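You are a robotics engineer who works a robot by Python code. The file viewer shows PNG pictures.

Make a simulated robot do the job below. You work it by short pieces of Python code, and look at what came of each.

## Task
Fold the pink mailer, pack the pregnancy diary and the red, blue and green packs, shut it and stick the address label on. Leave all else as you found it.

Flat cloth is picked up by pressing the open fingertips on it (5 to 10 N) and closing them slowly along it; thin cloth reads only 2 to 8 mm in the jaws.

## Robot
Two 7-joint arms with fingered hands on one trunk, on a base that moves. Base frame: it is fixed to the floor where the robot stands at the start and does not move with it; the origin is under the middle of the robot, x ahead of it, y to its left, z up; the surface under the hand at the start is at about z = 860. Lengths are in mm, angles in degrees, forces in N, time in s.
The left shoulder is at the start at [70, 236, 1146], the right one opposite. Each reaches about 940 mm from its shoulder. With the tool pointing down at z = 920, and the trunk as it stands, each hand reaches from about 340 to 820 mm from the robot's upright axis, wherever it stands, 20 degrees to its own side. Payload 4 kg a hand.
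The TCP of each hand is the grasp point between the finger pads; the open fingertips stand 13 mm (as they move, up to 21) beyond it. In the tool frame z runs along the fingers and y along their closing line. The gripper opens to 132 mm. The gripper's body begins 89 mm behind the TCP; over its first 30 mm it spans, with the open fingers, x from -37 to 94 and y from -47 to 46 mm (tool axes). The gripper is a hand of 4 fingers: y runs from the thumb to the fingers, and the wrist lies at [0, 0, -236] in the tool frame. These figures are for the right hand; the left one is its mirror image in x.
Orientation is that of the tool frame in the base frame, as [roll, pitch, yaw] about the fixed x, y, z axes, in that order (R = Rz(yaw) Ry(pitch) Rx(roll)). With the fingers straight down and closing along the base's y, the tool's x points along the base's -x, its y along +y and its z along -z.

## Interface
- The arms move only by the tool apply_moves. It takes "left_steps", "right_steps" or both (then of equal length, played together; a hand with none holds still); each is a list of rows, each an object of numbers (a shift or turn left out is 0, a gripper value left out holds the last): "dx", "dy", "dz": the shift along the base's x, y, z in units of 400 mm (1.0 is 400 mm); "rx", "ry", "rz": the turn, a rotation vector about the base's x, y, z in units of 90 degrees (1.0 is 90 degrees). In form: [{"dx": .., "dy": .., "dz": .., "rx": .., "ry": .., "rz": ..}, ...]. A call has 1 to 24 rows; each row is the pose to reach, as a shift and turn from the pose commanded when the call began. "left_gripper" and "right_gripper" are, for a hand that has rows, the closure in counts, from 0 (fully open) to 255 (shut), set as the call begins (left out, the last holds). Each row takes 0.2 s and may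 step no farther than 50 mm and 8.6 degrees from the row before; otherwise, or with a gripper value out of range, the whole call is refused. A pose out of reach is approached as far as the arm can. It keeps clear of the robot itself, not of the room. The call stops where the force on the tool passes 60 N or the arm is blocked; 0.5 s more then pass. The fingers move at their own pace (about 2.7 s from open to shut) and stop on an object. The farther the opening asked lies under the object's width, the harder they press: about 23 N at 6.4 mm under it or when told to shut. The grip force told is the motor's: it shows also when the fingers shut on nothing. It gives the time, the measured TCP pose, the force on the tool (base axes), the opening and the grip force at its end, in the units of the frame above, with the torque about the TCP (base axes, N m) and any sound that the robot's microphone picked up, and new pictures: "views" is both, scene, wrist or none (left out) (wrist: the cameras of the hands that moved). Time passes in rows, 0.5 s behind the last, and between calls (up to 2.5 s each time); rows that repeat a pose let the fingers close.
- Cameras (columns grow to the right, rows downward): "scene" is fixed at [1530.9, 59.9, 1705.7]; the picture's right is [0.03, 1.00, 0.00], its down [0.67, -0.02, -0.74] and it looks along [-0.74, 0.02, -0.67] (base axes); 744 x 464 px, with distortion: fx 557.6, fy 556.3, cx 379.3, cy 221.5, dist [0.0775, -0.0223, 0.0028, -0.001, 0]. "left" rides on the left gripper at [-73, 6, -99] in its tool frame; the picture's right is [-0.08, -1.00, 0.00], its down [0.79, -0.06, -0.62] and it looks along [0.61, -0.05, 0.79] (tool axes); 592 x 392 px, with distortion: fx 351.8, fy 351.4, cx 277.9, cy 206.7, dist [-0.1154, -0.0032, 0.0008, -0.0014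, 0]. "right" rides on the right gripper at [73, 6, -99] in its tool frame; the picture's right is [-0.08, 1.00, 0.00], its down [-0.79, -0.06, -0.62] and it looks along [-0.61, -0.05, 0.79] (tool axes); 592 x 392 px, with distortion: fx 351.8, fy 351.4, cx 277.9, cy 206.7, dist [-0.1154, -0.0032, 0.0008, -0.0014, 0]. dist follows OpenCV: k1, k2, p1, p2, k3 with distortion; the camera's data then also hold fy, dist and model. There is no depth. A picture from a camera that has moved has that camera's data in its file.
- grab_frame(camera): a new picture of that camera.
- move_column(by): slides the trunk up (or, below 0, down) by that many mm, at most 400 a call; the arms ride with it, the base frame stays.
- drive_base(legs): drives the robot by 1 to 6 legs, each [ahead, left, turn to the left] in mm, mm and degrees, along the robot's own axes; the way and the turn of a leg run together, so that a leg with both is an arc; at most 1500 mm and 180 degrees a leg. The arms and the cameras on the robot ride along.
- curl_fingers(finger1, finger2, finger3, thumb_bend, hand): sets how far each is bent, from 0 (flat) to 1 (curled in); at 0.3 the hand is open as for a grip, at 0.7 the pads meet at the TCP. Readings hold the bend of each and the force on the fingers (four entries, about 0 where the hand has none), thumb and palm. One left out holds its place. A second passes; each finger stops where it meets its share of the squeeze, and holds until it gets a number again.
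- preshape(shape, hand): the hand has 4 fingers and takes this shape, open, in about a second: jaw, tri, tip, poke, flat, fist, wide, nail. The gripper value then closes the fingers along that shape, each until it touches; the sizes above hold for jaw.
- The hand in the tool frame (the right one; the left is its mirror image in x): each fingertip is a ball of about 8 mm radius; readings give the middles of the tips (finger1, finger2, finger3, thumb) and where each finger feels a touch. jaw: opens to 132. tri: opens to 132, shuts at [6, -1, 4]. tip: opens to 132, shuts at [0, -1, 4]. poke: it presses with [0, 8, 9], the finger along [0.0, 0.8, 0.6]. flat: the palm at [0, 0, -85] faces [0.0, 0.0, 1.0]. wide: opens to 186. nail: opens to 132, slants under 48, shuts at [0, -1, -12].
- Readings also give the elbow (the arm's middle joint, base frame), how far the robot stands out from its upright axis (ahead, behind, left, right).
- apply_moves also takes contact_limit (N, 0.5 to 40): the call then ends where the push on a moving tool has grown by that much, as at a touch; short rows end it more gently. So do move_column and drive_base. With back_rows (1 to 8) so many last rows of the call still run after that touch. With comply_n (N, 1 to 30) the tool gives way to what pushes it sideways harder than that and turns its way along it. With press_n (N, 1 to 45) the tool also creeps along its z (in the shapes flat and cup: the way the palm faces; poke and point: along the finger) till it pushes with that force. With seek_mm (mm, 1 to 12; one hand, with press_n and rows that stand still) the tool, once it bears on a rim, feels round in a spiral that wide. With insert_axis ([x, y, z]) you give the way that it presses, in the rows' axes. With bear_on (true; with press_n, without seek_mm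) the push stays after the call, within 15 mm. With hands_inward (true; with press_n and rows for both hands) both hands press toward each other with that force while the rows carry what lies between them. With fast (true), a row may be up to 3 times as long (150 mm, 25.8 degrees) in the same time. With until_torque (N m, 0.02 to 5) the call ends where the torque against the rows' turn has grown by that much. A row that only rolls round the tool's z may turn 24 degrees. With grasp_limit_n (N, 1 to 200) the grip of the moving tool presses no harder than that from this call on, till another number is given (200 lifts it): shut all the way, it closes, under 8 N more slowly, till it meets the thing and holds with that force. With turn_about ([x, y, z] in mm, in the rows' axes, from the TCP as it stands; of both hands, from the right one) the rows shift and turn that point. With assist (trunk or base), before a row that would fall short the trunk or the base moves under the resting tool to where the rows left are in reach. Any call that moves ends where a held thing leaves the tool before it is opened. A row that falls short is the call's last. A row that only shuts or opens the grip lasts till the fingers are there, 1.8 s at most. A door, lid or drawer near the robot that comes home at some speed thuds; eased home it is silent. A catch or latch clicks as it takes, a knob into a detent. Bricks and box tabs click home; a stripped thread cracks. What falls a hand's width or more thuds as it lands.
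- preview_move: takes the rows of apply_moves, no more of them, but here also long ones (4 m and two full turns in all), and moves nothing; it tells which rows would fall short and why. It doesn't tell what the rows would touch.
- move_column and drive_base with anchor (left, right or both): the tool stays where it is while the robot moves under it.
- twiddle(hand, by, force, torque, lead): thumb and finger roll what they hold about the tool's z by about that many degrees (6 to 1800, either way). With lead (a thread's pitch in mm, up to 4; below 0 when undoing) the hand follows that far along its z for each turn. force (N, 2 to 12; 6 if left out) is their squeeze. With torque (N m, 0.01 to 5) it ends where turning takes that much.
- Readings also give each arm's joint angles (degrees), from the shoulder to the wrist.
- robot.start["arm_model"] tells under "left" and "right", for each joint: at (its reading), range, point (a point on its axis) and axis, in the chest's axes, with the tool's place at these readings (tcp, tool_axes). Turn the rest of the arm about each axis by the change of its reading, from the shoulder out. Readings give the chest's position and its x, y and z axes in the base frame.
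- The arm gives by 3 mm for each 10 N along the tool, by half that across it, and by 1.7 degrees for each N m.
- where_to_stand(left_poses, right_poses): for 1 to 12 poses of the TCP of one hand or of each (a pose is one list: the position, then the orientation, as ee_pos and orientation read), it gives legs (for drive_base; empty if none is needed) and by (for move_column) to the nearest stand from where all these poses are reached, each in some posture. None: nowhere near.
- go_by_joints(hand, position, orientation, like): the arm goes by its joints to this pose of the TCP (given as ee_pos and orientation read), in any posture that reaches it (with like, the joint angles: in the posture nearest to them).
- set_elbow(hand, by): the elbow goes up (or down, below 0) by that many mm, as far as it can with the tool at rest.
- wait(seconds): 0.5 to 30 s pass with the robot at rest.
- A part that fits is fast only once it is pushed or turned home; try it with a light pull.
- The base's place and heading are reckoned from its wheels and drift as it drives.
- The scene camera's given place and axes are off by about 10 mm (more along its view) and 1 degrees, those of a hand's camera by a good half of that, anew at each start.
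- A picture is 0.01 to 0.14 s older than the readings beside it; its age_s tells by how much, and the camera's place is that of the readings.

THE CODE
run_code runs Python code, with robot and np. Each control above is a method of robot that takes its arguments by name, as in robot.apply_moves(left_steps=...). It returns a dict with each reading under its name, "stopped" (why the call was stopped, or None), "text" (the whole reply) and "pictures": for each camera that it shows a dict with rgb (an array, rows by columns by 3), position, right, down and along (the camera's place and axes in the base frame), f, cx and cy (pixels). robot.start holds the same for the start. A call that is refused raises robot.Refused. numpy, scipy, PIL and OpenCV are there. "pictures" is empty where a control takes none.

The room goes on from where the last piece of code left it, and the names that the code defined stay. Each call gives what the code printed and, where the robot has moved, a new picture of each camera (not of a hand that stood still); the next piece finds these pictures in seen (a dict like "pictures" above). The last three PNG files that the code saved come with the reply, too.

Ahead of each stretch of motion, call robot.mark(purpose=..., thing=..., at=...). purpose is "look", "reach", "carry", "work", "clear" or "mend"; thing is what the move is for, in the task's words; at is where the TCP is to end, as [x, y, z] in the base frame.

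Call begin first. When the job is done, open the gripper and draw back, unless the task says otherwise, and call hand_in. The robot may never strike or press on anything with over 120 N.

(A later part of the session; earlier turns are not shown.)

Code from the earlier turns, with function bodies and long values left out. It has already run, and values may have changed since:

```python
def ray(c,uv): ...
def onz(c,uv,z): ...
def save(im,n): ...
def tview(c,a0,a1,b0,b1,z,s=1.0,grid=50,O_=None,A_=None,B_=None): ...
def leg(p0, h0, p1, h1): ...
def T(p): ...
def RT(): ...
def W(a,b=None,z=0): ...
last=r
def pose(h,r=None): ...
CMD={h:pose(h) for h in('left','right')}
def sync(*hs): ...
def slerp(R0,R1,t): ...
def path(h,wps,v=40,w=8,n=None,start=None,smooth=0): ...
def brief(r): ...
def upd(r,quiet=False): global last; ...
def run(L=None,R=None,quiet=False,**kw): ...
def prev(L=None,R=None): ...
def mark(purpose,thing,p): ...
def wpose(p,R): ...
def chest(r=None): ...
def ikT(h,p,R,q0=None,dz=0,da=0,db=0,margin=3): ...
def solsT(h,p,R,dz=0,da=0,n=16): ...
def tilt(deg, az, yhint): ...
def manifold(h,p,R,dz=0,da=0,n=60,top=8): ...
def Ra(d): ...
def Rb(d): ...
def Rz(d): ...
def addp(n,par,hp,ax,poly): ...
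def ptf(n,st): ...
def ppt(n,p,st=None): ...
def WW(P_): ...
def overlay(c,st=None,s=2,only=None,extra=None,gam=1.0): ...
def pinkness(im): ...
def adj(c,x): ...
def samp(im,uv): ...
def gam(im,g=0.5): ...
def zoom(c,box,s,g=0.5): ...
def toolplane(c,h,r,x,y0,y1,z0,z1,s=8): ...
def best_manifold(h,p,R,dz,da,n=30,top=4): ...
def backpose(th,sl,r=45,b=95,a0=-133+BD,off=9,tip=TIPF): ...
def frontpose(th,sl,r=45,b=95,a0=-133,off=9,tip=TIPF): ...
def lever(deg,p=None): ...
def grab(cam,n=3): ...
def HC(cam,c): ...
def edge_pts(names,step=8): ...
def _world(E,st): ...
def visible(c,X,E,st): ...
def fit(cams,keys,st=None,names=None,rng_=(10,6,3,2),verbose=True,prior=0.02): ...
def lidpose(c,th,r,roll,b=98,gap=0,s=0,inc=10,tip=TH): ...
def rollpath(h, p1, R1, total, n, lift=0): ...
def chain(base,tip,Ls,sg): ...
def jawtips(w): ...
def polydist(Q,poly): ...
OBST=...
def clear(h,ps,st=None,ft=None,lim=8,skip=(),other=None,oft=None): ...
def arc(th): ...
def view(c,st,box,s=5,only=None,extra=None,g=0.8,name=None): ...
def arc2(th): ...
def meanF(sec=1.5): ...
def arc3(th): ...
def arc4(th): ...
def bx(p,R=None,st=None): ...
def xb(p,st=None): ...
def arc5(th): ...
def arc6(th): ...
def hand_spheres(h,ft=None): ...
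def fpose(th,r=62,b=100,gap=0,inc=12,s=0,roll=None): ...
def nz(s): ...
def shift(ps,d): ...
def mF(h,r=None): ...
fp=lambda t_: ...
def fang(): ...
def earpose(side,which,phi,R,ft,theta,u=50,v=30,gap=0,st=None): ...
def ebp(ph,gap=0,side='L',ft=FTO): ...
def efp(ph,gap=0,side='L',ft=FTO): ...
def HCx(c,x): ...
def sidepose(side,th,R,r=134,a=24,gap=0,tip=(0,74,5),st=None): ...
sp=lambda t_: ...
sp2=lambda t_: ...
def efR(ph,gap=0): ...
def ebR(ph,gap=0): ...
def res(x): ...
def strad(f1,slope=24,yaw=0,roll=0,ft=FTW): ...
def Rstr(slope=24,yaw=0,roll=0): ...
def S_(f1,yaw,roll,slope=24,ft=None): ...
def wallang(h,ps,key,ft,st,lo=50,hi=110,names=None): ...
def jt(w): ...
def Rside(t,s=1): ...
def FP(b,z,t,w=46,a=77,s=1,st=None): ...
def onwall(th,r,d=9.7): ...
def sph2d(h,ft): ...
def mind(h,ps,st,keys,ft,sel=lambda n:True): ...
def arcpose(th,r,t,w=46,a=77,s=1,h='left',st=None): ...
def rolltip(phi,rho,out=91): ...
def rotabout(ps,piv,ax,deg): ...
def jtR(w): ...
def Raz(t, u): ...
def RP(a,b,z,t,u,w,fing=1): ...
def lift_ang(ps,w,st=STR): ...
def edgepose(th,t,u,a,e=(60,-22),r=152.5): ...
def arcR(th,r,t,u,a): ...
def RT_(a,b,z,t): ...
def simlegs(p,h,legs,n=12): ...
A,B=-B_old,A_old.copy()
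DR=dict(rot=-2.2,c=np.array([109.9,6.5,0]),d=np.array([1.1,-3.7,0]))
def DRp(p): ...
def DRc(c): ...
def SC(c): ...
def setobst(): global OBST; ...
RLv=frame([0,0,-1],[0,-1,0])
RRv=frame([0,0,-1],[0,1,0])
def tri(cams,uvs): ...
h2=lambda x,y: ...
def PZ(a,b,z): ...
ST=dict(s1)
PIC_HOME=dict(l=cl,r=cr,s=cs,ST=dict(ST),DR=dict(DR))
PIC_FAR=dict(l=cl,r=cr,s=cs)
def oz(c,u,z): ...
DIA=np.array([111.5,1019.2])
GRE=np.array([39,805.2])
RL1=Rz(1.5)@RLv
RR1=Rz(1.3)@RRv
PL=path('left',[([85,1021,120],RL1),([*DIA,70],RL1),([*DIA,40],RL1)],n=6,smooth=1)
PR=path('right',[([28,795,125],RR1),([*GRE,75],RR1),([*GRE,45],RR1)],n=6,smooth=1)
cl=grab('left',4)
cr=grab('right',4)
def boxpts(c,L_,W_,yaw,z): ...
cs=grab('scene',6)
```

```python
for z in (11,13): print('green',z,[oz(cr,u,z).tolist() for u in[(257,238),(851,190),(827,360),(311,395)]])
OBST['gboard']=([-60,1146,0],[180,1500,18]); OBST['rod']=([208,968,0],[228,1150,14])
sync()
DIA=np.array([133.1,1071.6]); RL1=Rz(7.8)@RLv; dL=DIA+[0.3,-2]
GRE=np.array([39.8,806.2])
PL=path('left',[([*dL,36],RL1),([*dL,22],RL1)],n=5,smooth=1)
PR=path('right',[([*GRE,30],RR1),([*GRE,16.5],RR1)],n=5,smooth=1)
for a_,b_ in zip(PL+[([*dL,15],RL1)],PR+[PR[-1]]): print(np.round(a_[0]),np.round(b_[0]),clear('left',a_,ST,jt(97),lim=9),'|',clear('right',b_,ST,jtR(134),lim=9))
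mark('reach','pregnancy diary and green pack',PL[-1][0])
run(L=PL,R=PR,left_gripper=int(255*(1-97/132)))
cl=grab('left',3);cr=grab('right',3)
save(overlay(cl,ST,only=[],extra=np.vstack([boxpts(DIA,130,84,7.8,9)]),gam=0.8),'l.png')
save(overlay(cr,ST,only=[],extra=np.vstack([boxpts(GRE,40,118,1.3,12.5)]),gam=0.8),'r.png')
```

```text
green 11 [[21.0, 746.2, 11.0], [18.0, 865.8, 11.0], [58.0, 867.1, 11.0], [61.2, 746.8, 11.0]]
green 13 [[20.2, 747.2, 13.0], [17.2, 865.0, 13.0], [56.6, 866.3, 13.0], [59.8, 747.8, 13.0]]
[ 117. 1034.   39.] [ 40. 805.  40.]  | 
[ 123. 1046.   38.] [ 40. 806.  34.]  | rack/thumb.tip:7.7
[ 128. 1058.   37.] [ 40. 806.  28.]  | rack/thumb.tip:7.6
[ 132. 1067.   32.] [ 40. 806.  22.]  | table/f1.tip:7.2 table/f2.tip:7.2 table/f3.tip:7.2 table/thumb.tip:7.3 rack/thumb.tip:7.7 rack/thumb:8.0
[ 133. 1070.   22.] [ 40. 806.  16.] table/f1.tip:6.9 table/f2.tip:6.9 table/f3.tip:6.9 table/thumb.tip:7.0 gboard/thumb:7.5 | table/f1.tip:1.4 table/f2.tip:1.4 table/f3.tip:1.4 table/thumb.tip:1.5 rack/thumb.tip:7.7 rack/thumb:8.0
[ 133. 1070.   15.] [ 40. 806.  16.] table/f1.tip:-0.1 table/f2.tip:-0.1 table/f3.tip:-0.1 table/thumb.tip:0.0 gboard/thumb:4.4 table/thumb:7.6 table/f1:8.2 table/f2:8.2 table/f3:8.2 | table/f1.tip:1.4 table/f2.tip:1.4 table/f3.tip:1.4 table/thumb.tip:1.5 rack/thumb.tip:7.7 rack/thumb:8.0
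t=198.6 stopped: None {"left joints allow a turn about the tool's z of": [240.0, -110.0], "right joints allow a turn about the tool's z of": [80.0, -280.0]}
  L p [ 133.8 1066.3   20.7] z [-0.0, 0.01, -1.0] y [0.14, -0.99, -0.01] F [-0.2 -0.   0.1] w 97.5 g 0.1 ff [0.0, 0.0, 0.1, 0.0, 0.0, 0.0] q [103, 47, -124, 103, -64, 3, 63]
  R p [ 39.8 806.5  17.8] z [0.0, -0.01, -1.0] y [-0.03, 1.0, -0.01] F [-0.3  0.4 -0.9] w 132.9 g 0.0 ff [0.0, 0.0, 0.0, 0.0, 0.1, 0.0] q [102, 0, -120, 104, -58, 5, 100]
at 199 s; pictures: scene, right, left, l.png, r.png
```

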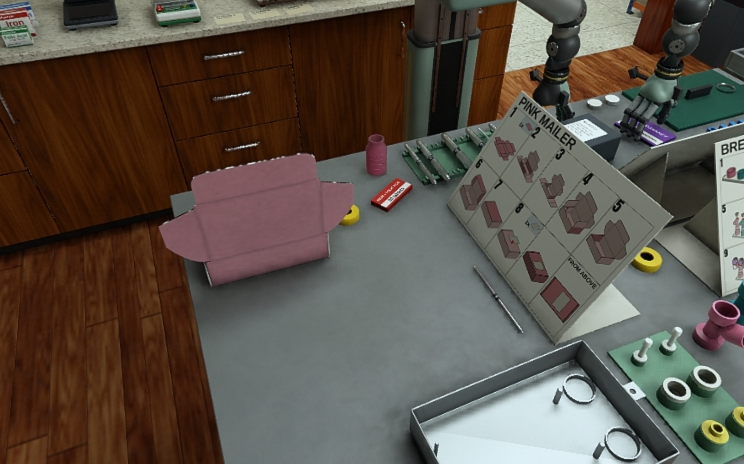

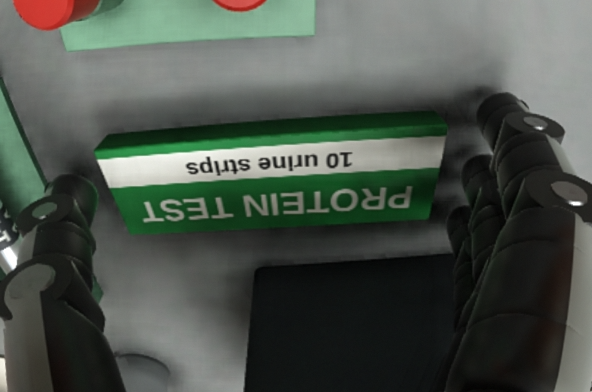

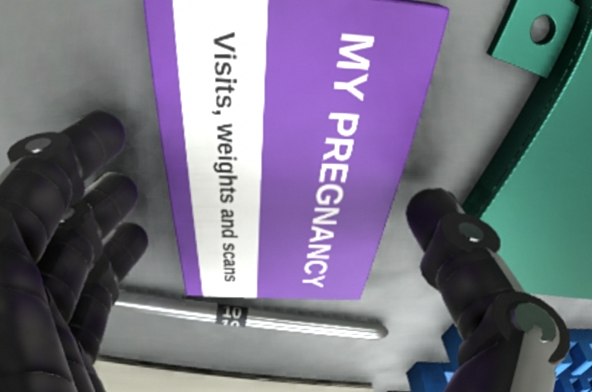

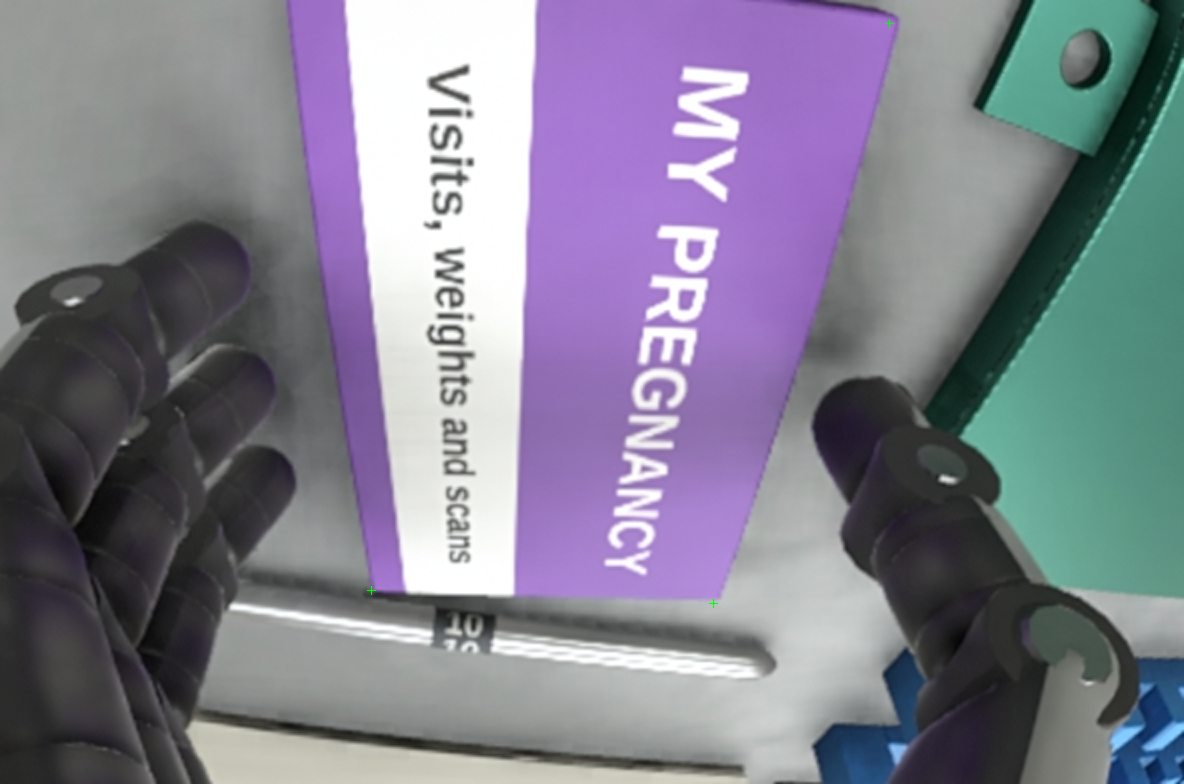

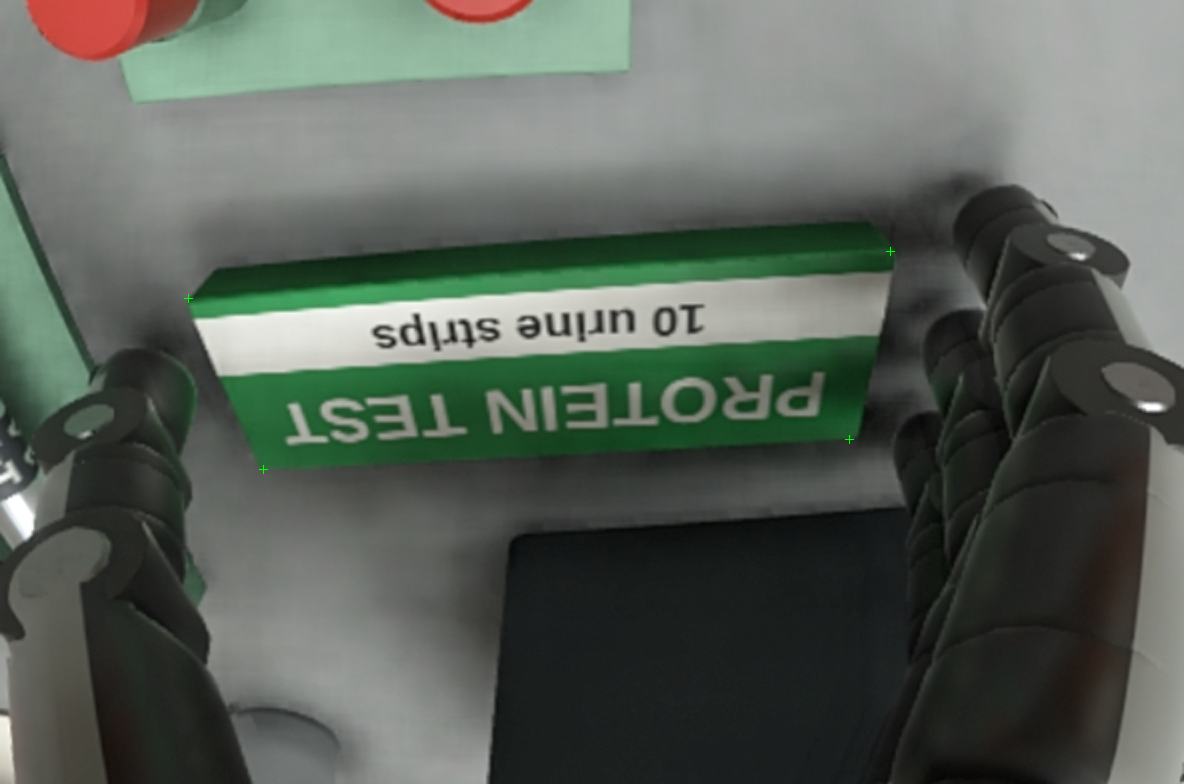

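```python
pl=pose('left')[0]
PL=[shift(CMD['left'],d) for d in([-0.4,3,-2],[-0.6,4.5,-4.5],[-0.6,4.5,-7],[-0.6,4.5,-9.5])]
PR=[shift(CMD['right'],[0,0,-1.8])]*4
mark('reach','pregnancy diary and green pack',PL[-1][0])
run(L=PL,R=PR,contact_limit=2)
zl=pose('left')[0][2]; print('left z',zl,mF('left'))
```

```text
t=200.1 stopped: stopped in row 4 (left hand): the force on the tool changed by as much as was asked; the commanded pose now lies on the row's line, as far along as the tool got {'left_touch': [None, None, [22.3, 59.2, 13.7], None], "left joints allow a turn about the tool's z of": [240.0, -110.0], "right joints allow a turn about the tool's z of": [80.0, -280.0], 'stopped in row 4 (left hand)': "the force on the tool changed by as much as was asked; the commanded pose now lies on the row's line, as far along as the tool got"}
  L p [ 132.4 1072.2   13.4] z [0.0, 0.0, -1.0] y [0.14, -0.99, -0.0] F [-0.1  0.5 -0.5] w 97.5 g 0.0 ff [0.0, 0.0, 0.7, 0.0, 0.0, 0.0] q [102, 47, -125, 103, -63, 2, 62]
  R p [ 40.6 807.5  15.5] z [0.0, -0.01, -1.0] y [-0.03, 1.0, -0.01] F [-0.5 -0.   0.6] w 132.9 g 0.1 ff [0.0, 0.1, 0.0, 0.1, 0.0, 0.1] q [102, 0, -120, 104, -58, 4, 99]
left z 13.399999999999977 [-0.1  0.5 -0.5]
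at 200 s; pictures: scene, left
```

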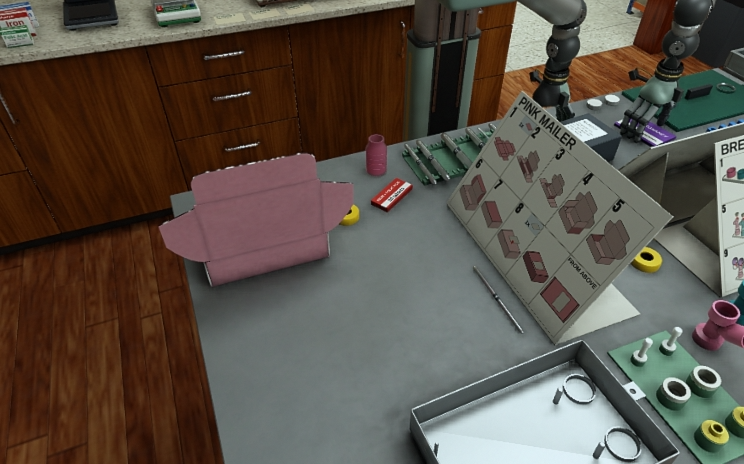

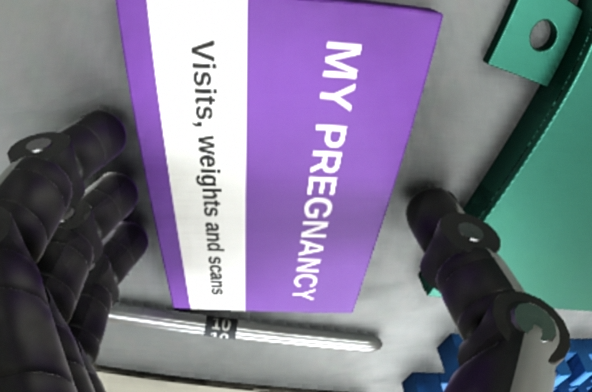

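```python
mark('work','pregnancy diary and green pack: grip',CMD['left'][0])
run(L=[CMD['left']]*2,R=[CMD['right']]*2,left_gripper=255,right_gripper=255,grasp_limit_n=12)
print(last['left_fingertips'],last['right_fingertips'])
cl=grab('left',3);cr=grab('right',3)
save(np.hstack([gam(cl['rgb'],0.8),gam(cr['rgb'],0.8)]),'l.png')
```

```text
t=202.1 stopped: None {'left_mean force': [0.16, -0.56, 0.98], 'left_touch': [[-23.3, 39.9, 5.3], [0.3, 41.4, 7.2], [22.8, 40.0, 5.8], [-0.4, -45.6, 6.2]], 'right_mean force': [0.01, -0.21, 0.33], 'right_touch': [[20.0, 58.5, 5.2], [-0.4, 59.1, 5.6], [-18.9, 59.1, 5.6], [-0.3, -60.5, 2.5]], "left joints allow a turn about the tool's z of": [240.0, -110.0], "right joints allow a turn about the tool's z of": [80.0, -280.0]}
  L p [ 134.2 1072.8   13.6] z [-0.0, 0.0, -1.0] y [0.14, -0.99, -0.0] F [0.9 0.3 1.6] w 77.4 g 12.2 ff [3.9, 4.9, 4.1, 0.0, 12.2, 0.0] q [102, 47, -125, 103, -63, 2, 62]
  R p [ 40.6 807.4  15.7] z [0.0, -0.01, -1.0] y [-0.03, 1.0, -0.01] F [ 0.8 -1.   0.7] w 114.6 g 11.7 ff [3.7, 3.7, 2.9, 0.0, 10.3, 0.0] q [102, 0, -120, 104, -58, 5, 99]
[[-23.1, 45.9, 4.6], [-0.2, 45.4, 5.3], [22.3, 45.6, 5.1], [0.4, -52.2, 4.7]] [[22.9, 64.0, 4.3], [0.2, 65.9, 5.5], [-23.5, 64.3, 6.1], [0.6, -67.7, 3.4]]
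at 202 s; pictures: scene, right, left, l.png
```

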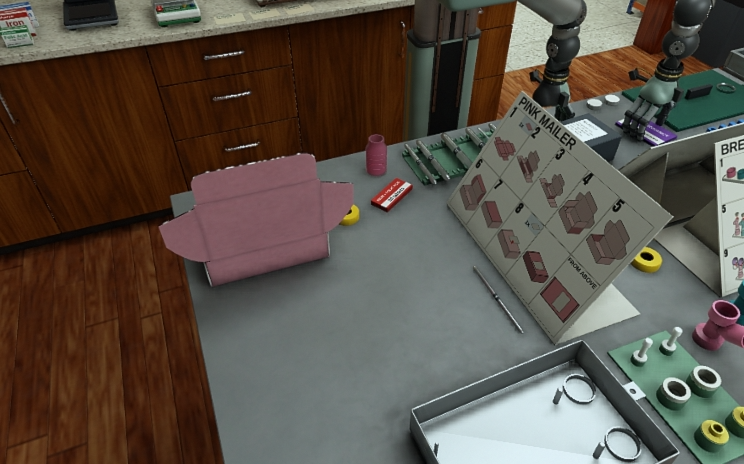

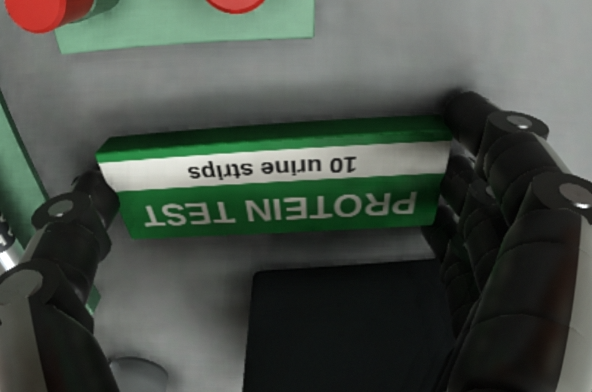

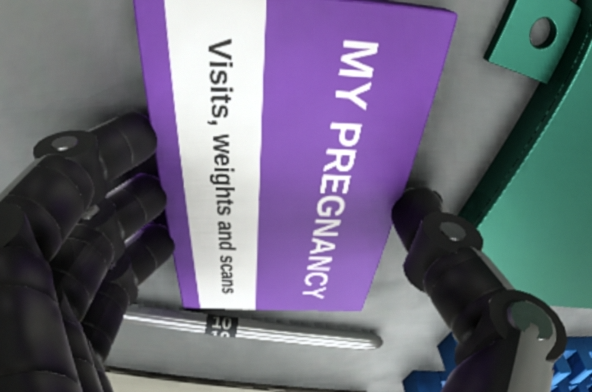

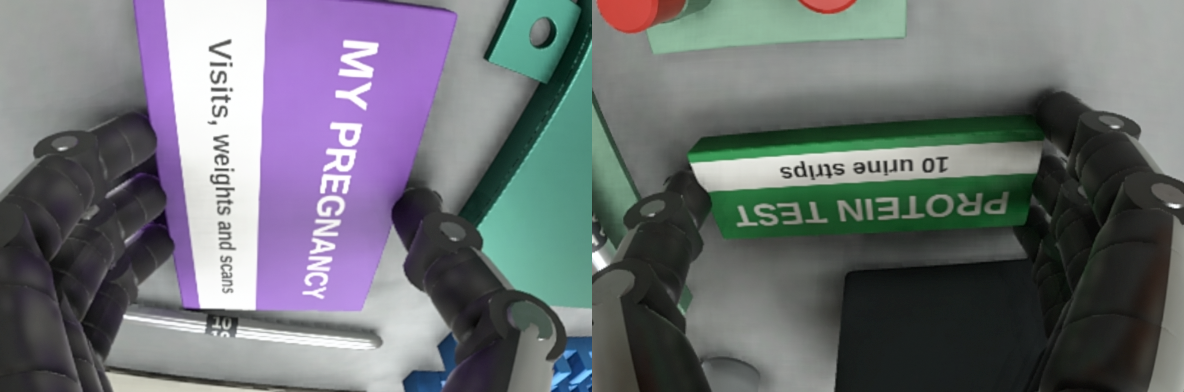

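```python
PIC_FAR['r_low']=cr
GL=dict(p=pose('left')[0].copy()); GR=dict(p=pose('right')[0].copy())
PL=path('left',[shift(CMD['left'],[0,0,12]),shift(CMD['left'],[-8,-5,60]),([80,1010,140],Rz(2)@RLv),([35,925,170],Rz(-3)@RLv)],n=9,smooth=1)
PR=path('right',[shift(CMD['right'],[0,0,12]),shift(CMD['right'],[-2,0,60]),([20,765,140],RRv),([3,685,170],Rz(-3)@RRv)],n=9,smooth=1)
for a_,b_ in zip(PL,PR): print(np.round(a_[0]),np.round(b_[0]),clear('left',a_,ST,jt(82),lim=15,other=b_,oft=jtR(116)),'|',clear('right',b_,ST,jtR(116),lim=15))
mark('carry','pregnancy diary and green pack',PL[-1][0])
run(L=PL,R=PR)
cl=grab('left',3);cr=grab('right',3); PIC_FAR['l2']=cl; PIC_FAR['r2']=cr
save(np.hstack([gam(cl['rgb'],0.8),gam(cr['rgb'],0.8)]),'l.png')
```

```text
[ 129. 1070.   42.] [ 40. 808.  41.]  | 
[ 123. 1064.   68.] [ 38. 805.  65.]  | 
[ 113. 1052.   91.] [ 35. 798.  88.]  | 
[ 100. 1035.  110.] [ 29. 786. 109.]  | 
[  87. 1018.  129.] [ 23. 771. 128.]  | 
[ 74. 997. 143.] [ 18. 753. 142.]  | 
[ 61. 974. 153.] [ 13. 731. 153.]  | 
[ 48. 949. 161.] [  8. 708. 161.]  | 
[ 35. 925. 170.] [  3. 685. 170.]  | 
t=205.0 stopped: None {'left_touch': [[-22.7, 40.4, 5.7], [0.0, 40.6, 5.2], [23.4, 39.8, 5.2], [0.1, -44.5, 5.7]], 'right_touch': [[21.2, 59.1, 5.3], [0.2, 58.4, 5.5], [-18.2, 59.0, 5.0], [-0.2, -60.2, 3.0]], "left joints allow a turn about the tool's z of": [260.0, -80.0], "right joints allow a turn about the tool's z of": [60.0, -280.0]}
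  L p [ 36.2 925.  170.9] z [0.0, 0.01, -1.0] y [-0.05, -1.0, -0.01] F [-0.2  0.2 -0.7] w 76.8 g 12.1 ff [3.7, 4.3, 4.1, 0.0, 10.9, 0.0] q [120, 36, -112, 128, -72, 16, 88]
  R p [  0.3 685.1 169.4] z [-0.0, 0.0, -1.0] y [0.05, 1.0, -0.0] F [-0.2  0.9 -0.9] w 114.3 g 11.5 ff [3.6, 3.7, 2.9, 0.0, 10.4, 0.0] q [121, 26, -110, 131, -67, 17, 105]
at 205 s; pictures: scene, right, left, l.png
```

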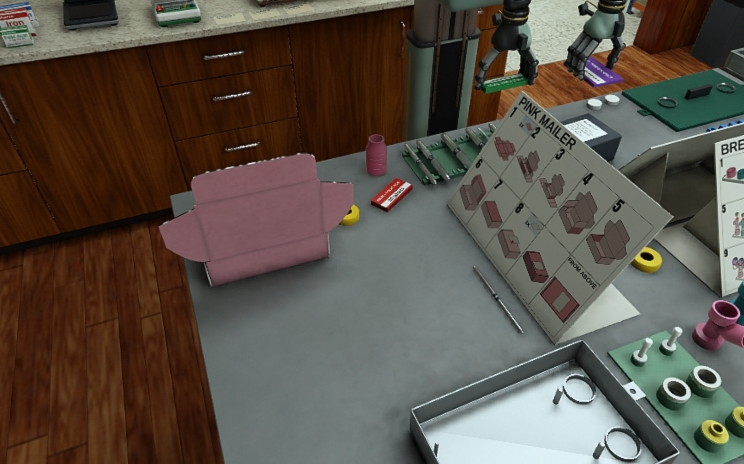

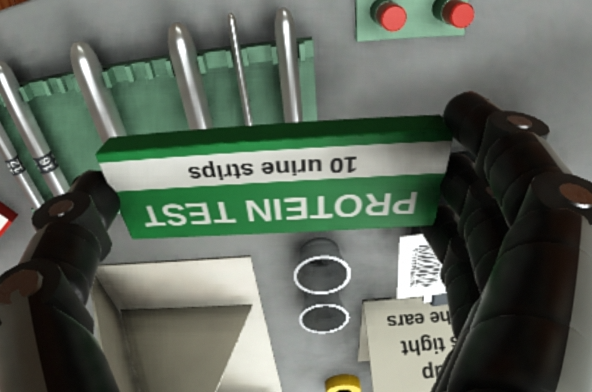

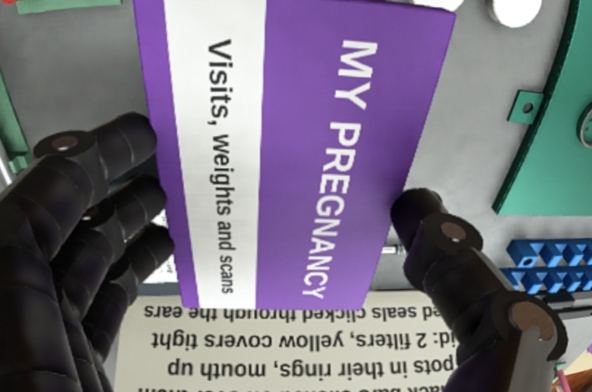

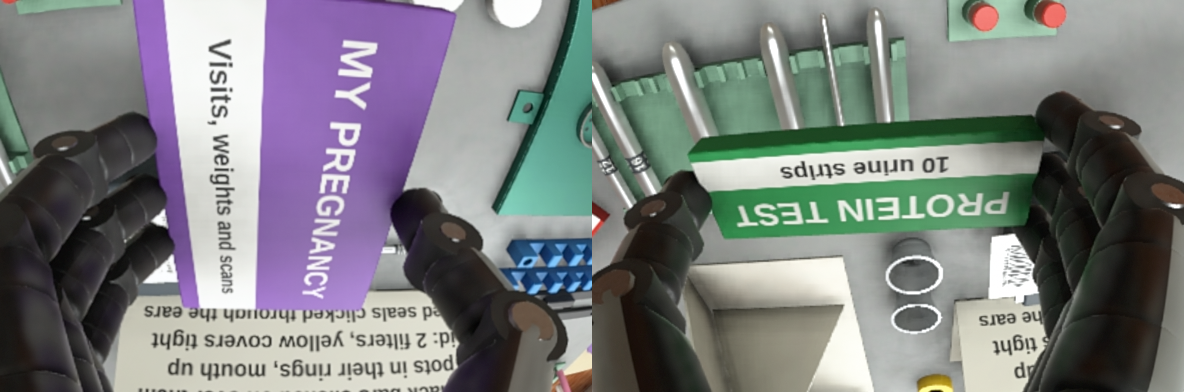

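```python
hA=np.degrees(np.arctan2(A[1],A[0]))
x,y,h=last['robot x, y, heading']
lg=leg((x,y),h,W([-381,36,0])[:2],hA-2.8); print(lg)
mark('carry','pregnancy diary and green pack',[38,165,171])
r=upd(robot.drive_base(legs=[lg])); sync(); print(T([*r['robot x, y, heading'][:2],860]),r['robot x, y, heading'][2]-hA)
cs=grab('scene',5);cl=grab('left',5);cr=grab('right',5)
s1=fit([cr,cl],['a','b','yaw'],ST,rng_=(20,12,6,3,2))
s2=fit([cs],['a','b','yaw'],ST,rng_=(8,4,2))
save(overlay(cl,s1,gam=0.8),'l.png');save(overlay(cr,s1,gam=0.8),'r.png')
```

```text
[22.6, -745.8, -1.82]
t=209.5 stopped: None {'left_touch': [[-22.2, 40.3, 5.5], [-0.7, 40.5, 5.6], [23.6, 40.7, 4.5], [0.3, -45.2, 7.0]], 'right_touch': [[21.1, 57.7, 5.1], [-0.1, 58.9, 5.6], [-19.4, 58.9, 5.5], [0.1, -60.0, 3.0]]}
  L p [ 41.1 181.3 170.5] z [0.0, 0.01, -1.0] y [-0.09, -1.0, -0.01] F [0.4 0.7 0.2] w 76.8 g 12.3 ff [3.7, 4.4, 3.9, 0.0, 10.9, 0.0] q [120, 36, -112, 129, -72, 16, 88]
  R p [ -4.6 -58.6 169.9] z [-0.0, -0.0, -1.0] y [0.09, 1.0, -0.0] F [ 0.2 -0.6  0.1] w 114.7 g 12.0 ff [3.1, 3.7, 3.0, 0.1, 9.9, 0.0] q [121, 26, -110, 131, -67, 17, 105]
[-383.8   50.7    0. ] -2.9799999999999933
{'a': 92.4, 'b': 15.8, 'yaw': -2.7} n 276 med 0.49
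{'a': 99.8, 'b': 22.3, 'yaw': -4.1} n 405 med 0.24
at 209 s; pictures: scene, right, left, l.png, r.png
```

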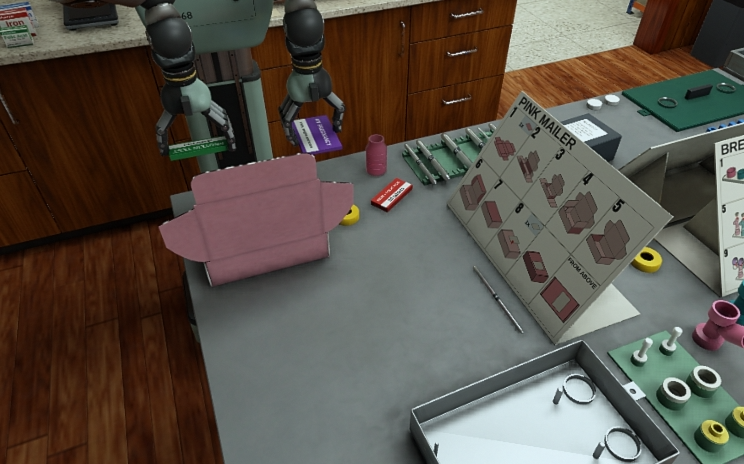

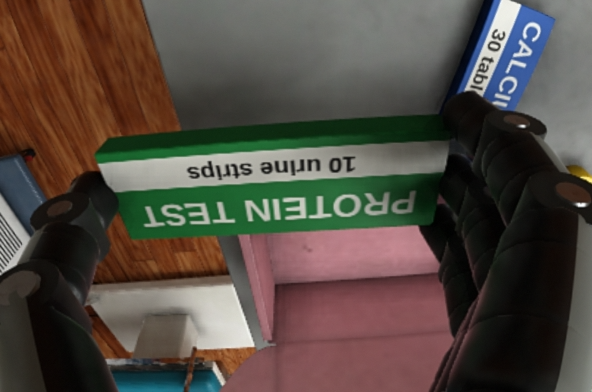

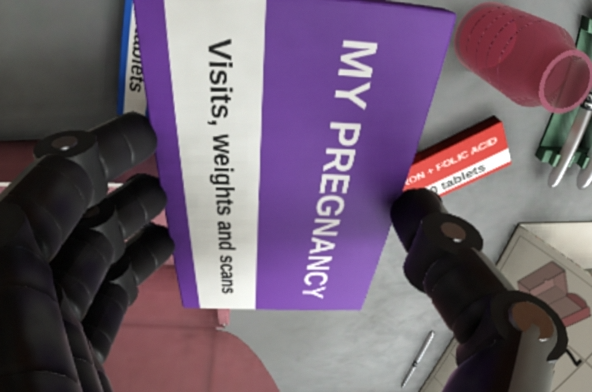

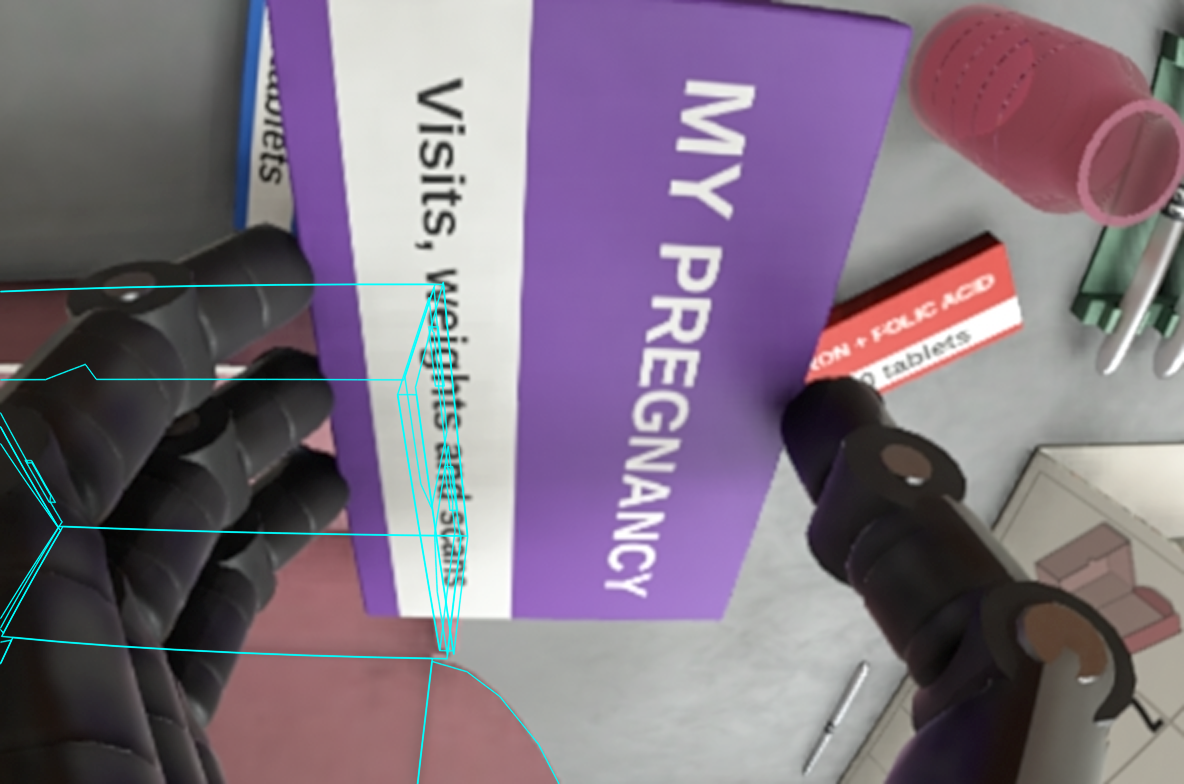

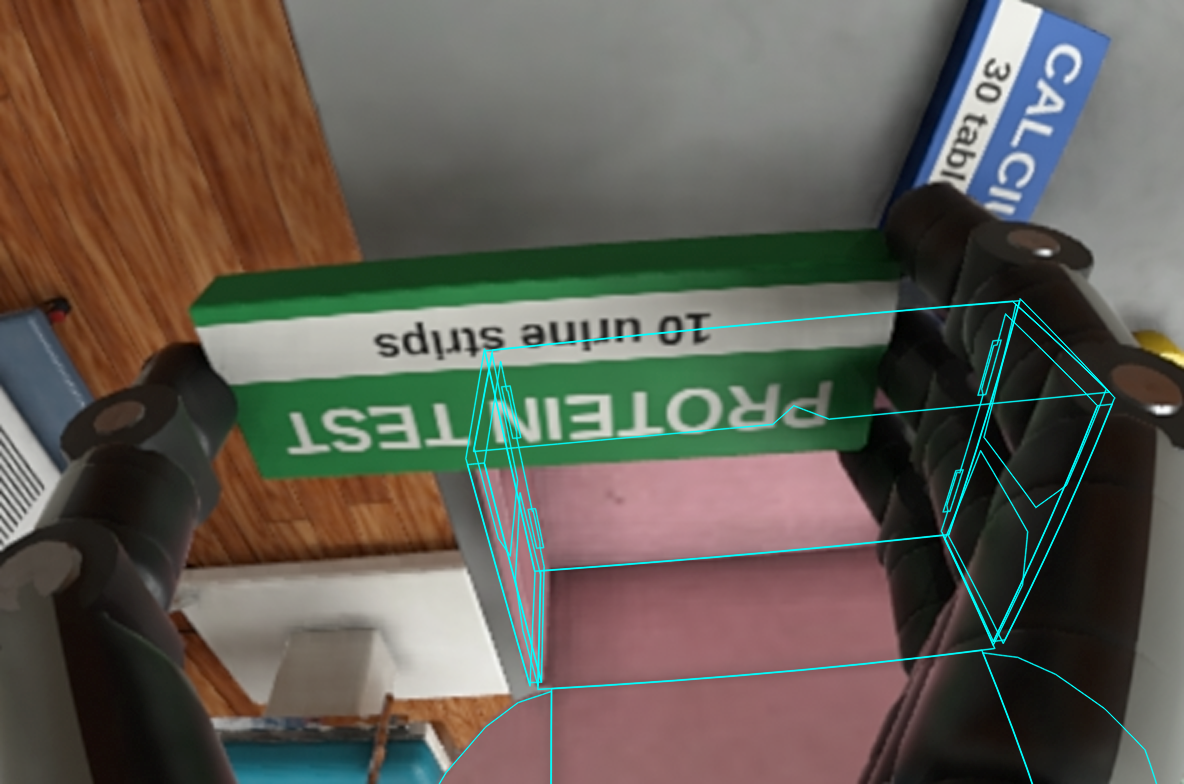

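```python
def regscene(sT,sO):
    # update DR so that a scene-fitted box pose sT maps onto the hand-fitted pose sO
    global DR
    pT=np.array([sT['a'],sT['b'],0]); inv=(pT-DR['c']-DR['d'])@Rz(DR['rot'])+DR['c']
    DR=dict(rot=DR['rot']+sO['yaw']-sT['yaw'],c=inv,d=np.array([sO['a'],sO['b'],0])-inv)
ST=dict(s1,front=83.5,back=86.5); regscene(s2,ST)
def inhand(h,c,uvs,zt):
    p,R=pose(h); out=[]
    for u in uvs:
        o=(T(c['position'])-p)@R; d=(RT().T@ray(c,h2(*u))[0])@R; out.append(o+d*(zt-o[2])/d[2])
    return np.array(out)
dc=inhand('left',cl,[(366,612),(722,619),(910,27)],5); print(dc.round(1))
cen=(dc[0]+dc[2])/2; e=dc[1]-dc[2]; print('centre',cen.round(1),'len',np.linalg.norm(e).round(1),'ang',np.degrees(np.arctan2(e[1],e[0])).round(1))
gc=inhand('right',cr,[(191,303),(897,256),(868,448),(267,478)],2.5); print(gc.round(1),gc.mean(0).round(1))
OBST.update(blue=([-41,62,0],[82,146,18]),tape=([114,180,0],[178,243,25]),red=([104,270,0],[170,405,18]),bottle=([-6,303,0],[64,372,107]))
RLb=Rz(ST['yaw'])@RLv
tgt=bx([80,0,0])-RLb@np.array([cen[0],cen[1],0])
PL=path('left',[([110,70,150],RLb),([*tgt[:2],125],RLb),([*tgt[:2],85],RLb),([*tgt[:2],30],RLb)],v=32,smooth=1)
for a_ in PL+[([*tgt[:2],17],RLb)]: print(xb(a_[0]).round(),clear('left',a_,ST,jt(97),lim=14,other=pose('right'),oft=jtR(116)))
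prev(L=PL)
```

```text
[[ 59.2  38.1   5. ]
 [ 57.3 -44.7   5. ]
 [-68.3 -45.1   5. ]]
centre [-4.6 -3.5  5. ] len 125.6 ang 0.1
[[ 22.6 -55.    2.5]
 [ 22.   60.6   2.5]
 [-18.4  63.3   2.5]
 [-17.5 -55.1   2.5]] [2.2 3.5 2.5]
[-43. 139. 166.] 
[-26. 115. 161.] 
[-10.  91. 157.] 
[  7.  68. 152.] 
[ 26.  47. 146.] 
[ 47.  28. 139.] 
[ 67.  11. 129.] 
[ 81.  -0. 114.] 
[85. -3. 88.] 
[85. -3. 59.] 
[85. -3. 30.] base/f1.tip:12.9 base/f2.tip:12.9 base/f3.tip:12.9 base/thumb.tip:13.0
[85. -3. 17.] base/f1.tip:-0.1 base/f2.tip:-0.1 base/f3.tip:-0.1 base/thumb.tip:0.0 table/f1.tip:1.9 table/f2.tip:1.9 table/f3.tip:1.9 table/thumb.tip:2.0 base/thumb:7.6 base/f1:8.2 base/f2:8.2 base/f3:8.2 table/thumb:9.6 table/f1:10.2 table/f2:10.2 table/f3:10.2
every row is in reach
left fingertips at the last pose, as now bent (base frame): [[661.0, -213.0, 885.0], [682.0, -206.0, 885.0], [704.0, -198.0, 885.0], [652.0, -113.0, 886.0]]
at 209 s; pictures: scene
```

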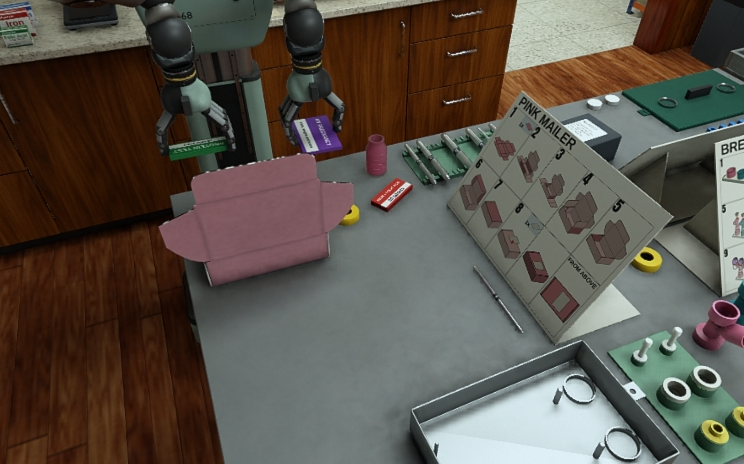

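```python
tgt=bx([78.5,0,0])-RLb@np.array([cen[0],cen[1],0])
PL=path('left',[([110,70,150],RLb),([*tgt[:2],128],RLb),([*tgt[:2],88],RLb),([*tgt[:2],30],RLb)],v=32,smooth=1)
mark('carry','pregnancy diary',[*tgt[:2],17])
run(L=PL)
cl=grab('left',3); cr=grab('right',3)
s1=fit([cr],['a','b','yaw'],ST,rng_=(6,3,2))
save(overlay(cl,ST,gam=0.7),'l.png')
```

```text
t=210.8 stopped: stopped in row 5 (left hand): the held thing left the tool; the commanded pose is now the measured one {'right_touch': [[20.9, 57.5, 4.7], [0.1, 59.2, 5.7], [-19.5, 58.6, 5.3], [-0.4, -60.1, 3.3]], "left joints allow a turn about the tool's z of": [270.0, -80.0], 'stopped in row 5 (left hand)': 'the held thing left the tool; the commanded pose is now the measured one'}
  L p [ 90.7 103.5 157.5] z [-0.0, 0.01, -1.0] y [-0.06, -1.0, -0.01] F [ 0.2  0.2 -0.2] w 47.8 g 0.0 ff [0.0, 0.1, 0.1, 0.1, 0.1, 0.0] q [117, 20, -114, 112, -68, 18, 89]
  R p [ -5.8 -56.5 168.6] z [0.0, -0.0, -1.0] y [0.09, 1.0, -0.0] F [-0.7 -0.8 -0.2] w 114.7 g 12.8 ff [3.1, 3.7, 3.0, 0.0, 9.9, 0.1] q [121, 26, -110, 131, -67, 17, 105]
{'a': 94.4, 'b': 17.8, 'yaw': -3.4} n 212 med 0.46
at 212 s; pictures: scene, left, l.png
```

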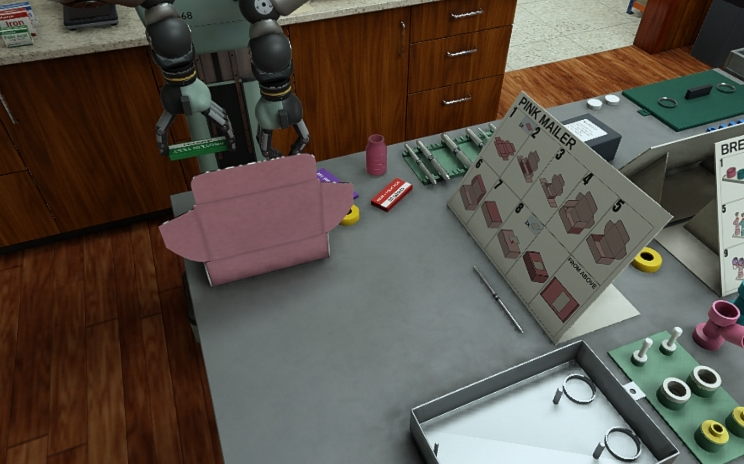

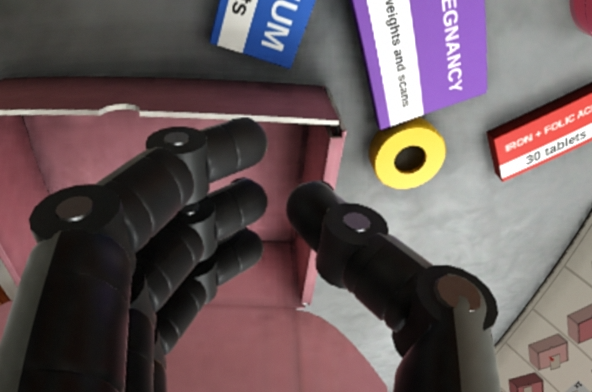

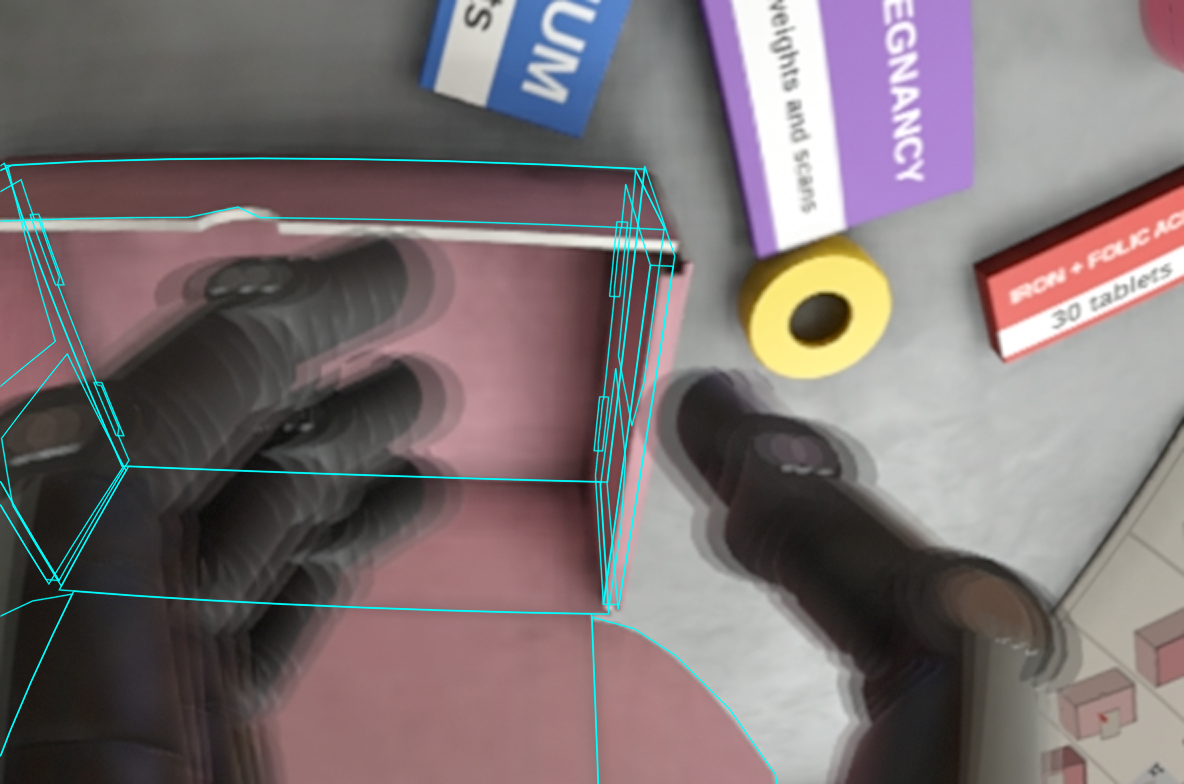

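```python
print(last['text'][:200]); print([k for k in last if 'hear' in k])
cl=grab('left',4); cr=grab('right',3); cs=grab('scene',6)
save(zoom(cl,(180,0,592,230),3,0.8),'l.png')
save(np.vstack([zoom(PIC_HOME['s'],(290,140,430,240),7,0.8),zoom(cs,(290,140,430,240),7,0.8)]),'s.png')
sh=np.array([ST['a']-PIC_HOME['ST']['a'],ST['b']-PIC_HOME['ST']['b']]); print(sh)
save(np.hstack([tview(PIC_HOME['l'],-80-sh[0],220-sh[0],40-sh[1],420-sh[1],868,s=2),tview(cl,-80,220,40,420,868,s=2)]),'t.png')
```

```text
t: 210.8
left_ee_pos: [554.7, -104.0, 1017.5]
left_orientation: [-179.6, 0.1, 17.7]
left_ft_force: [0.1, 0.3, -0.2]
left_moment: [0.0, 0.02, 0.05]
left_grip_width: 47.8
left_grip_force: 0.0
left_shape
[]
[-6.2 -1.8]
at 212 s; pictures: l.png, s.png, t.png
```

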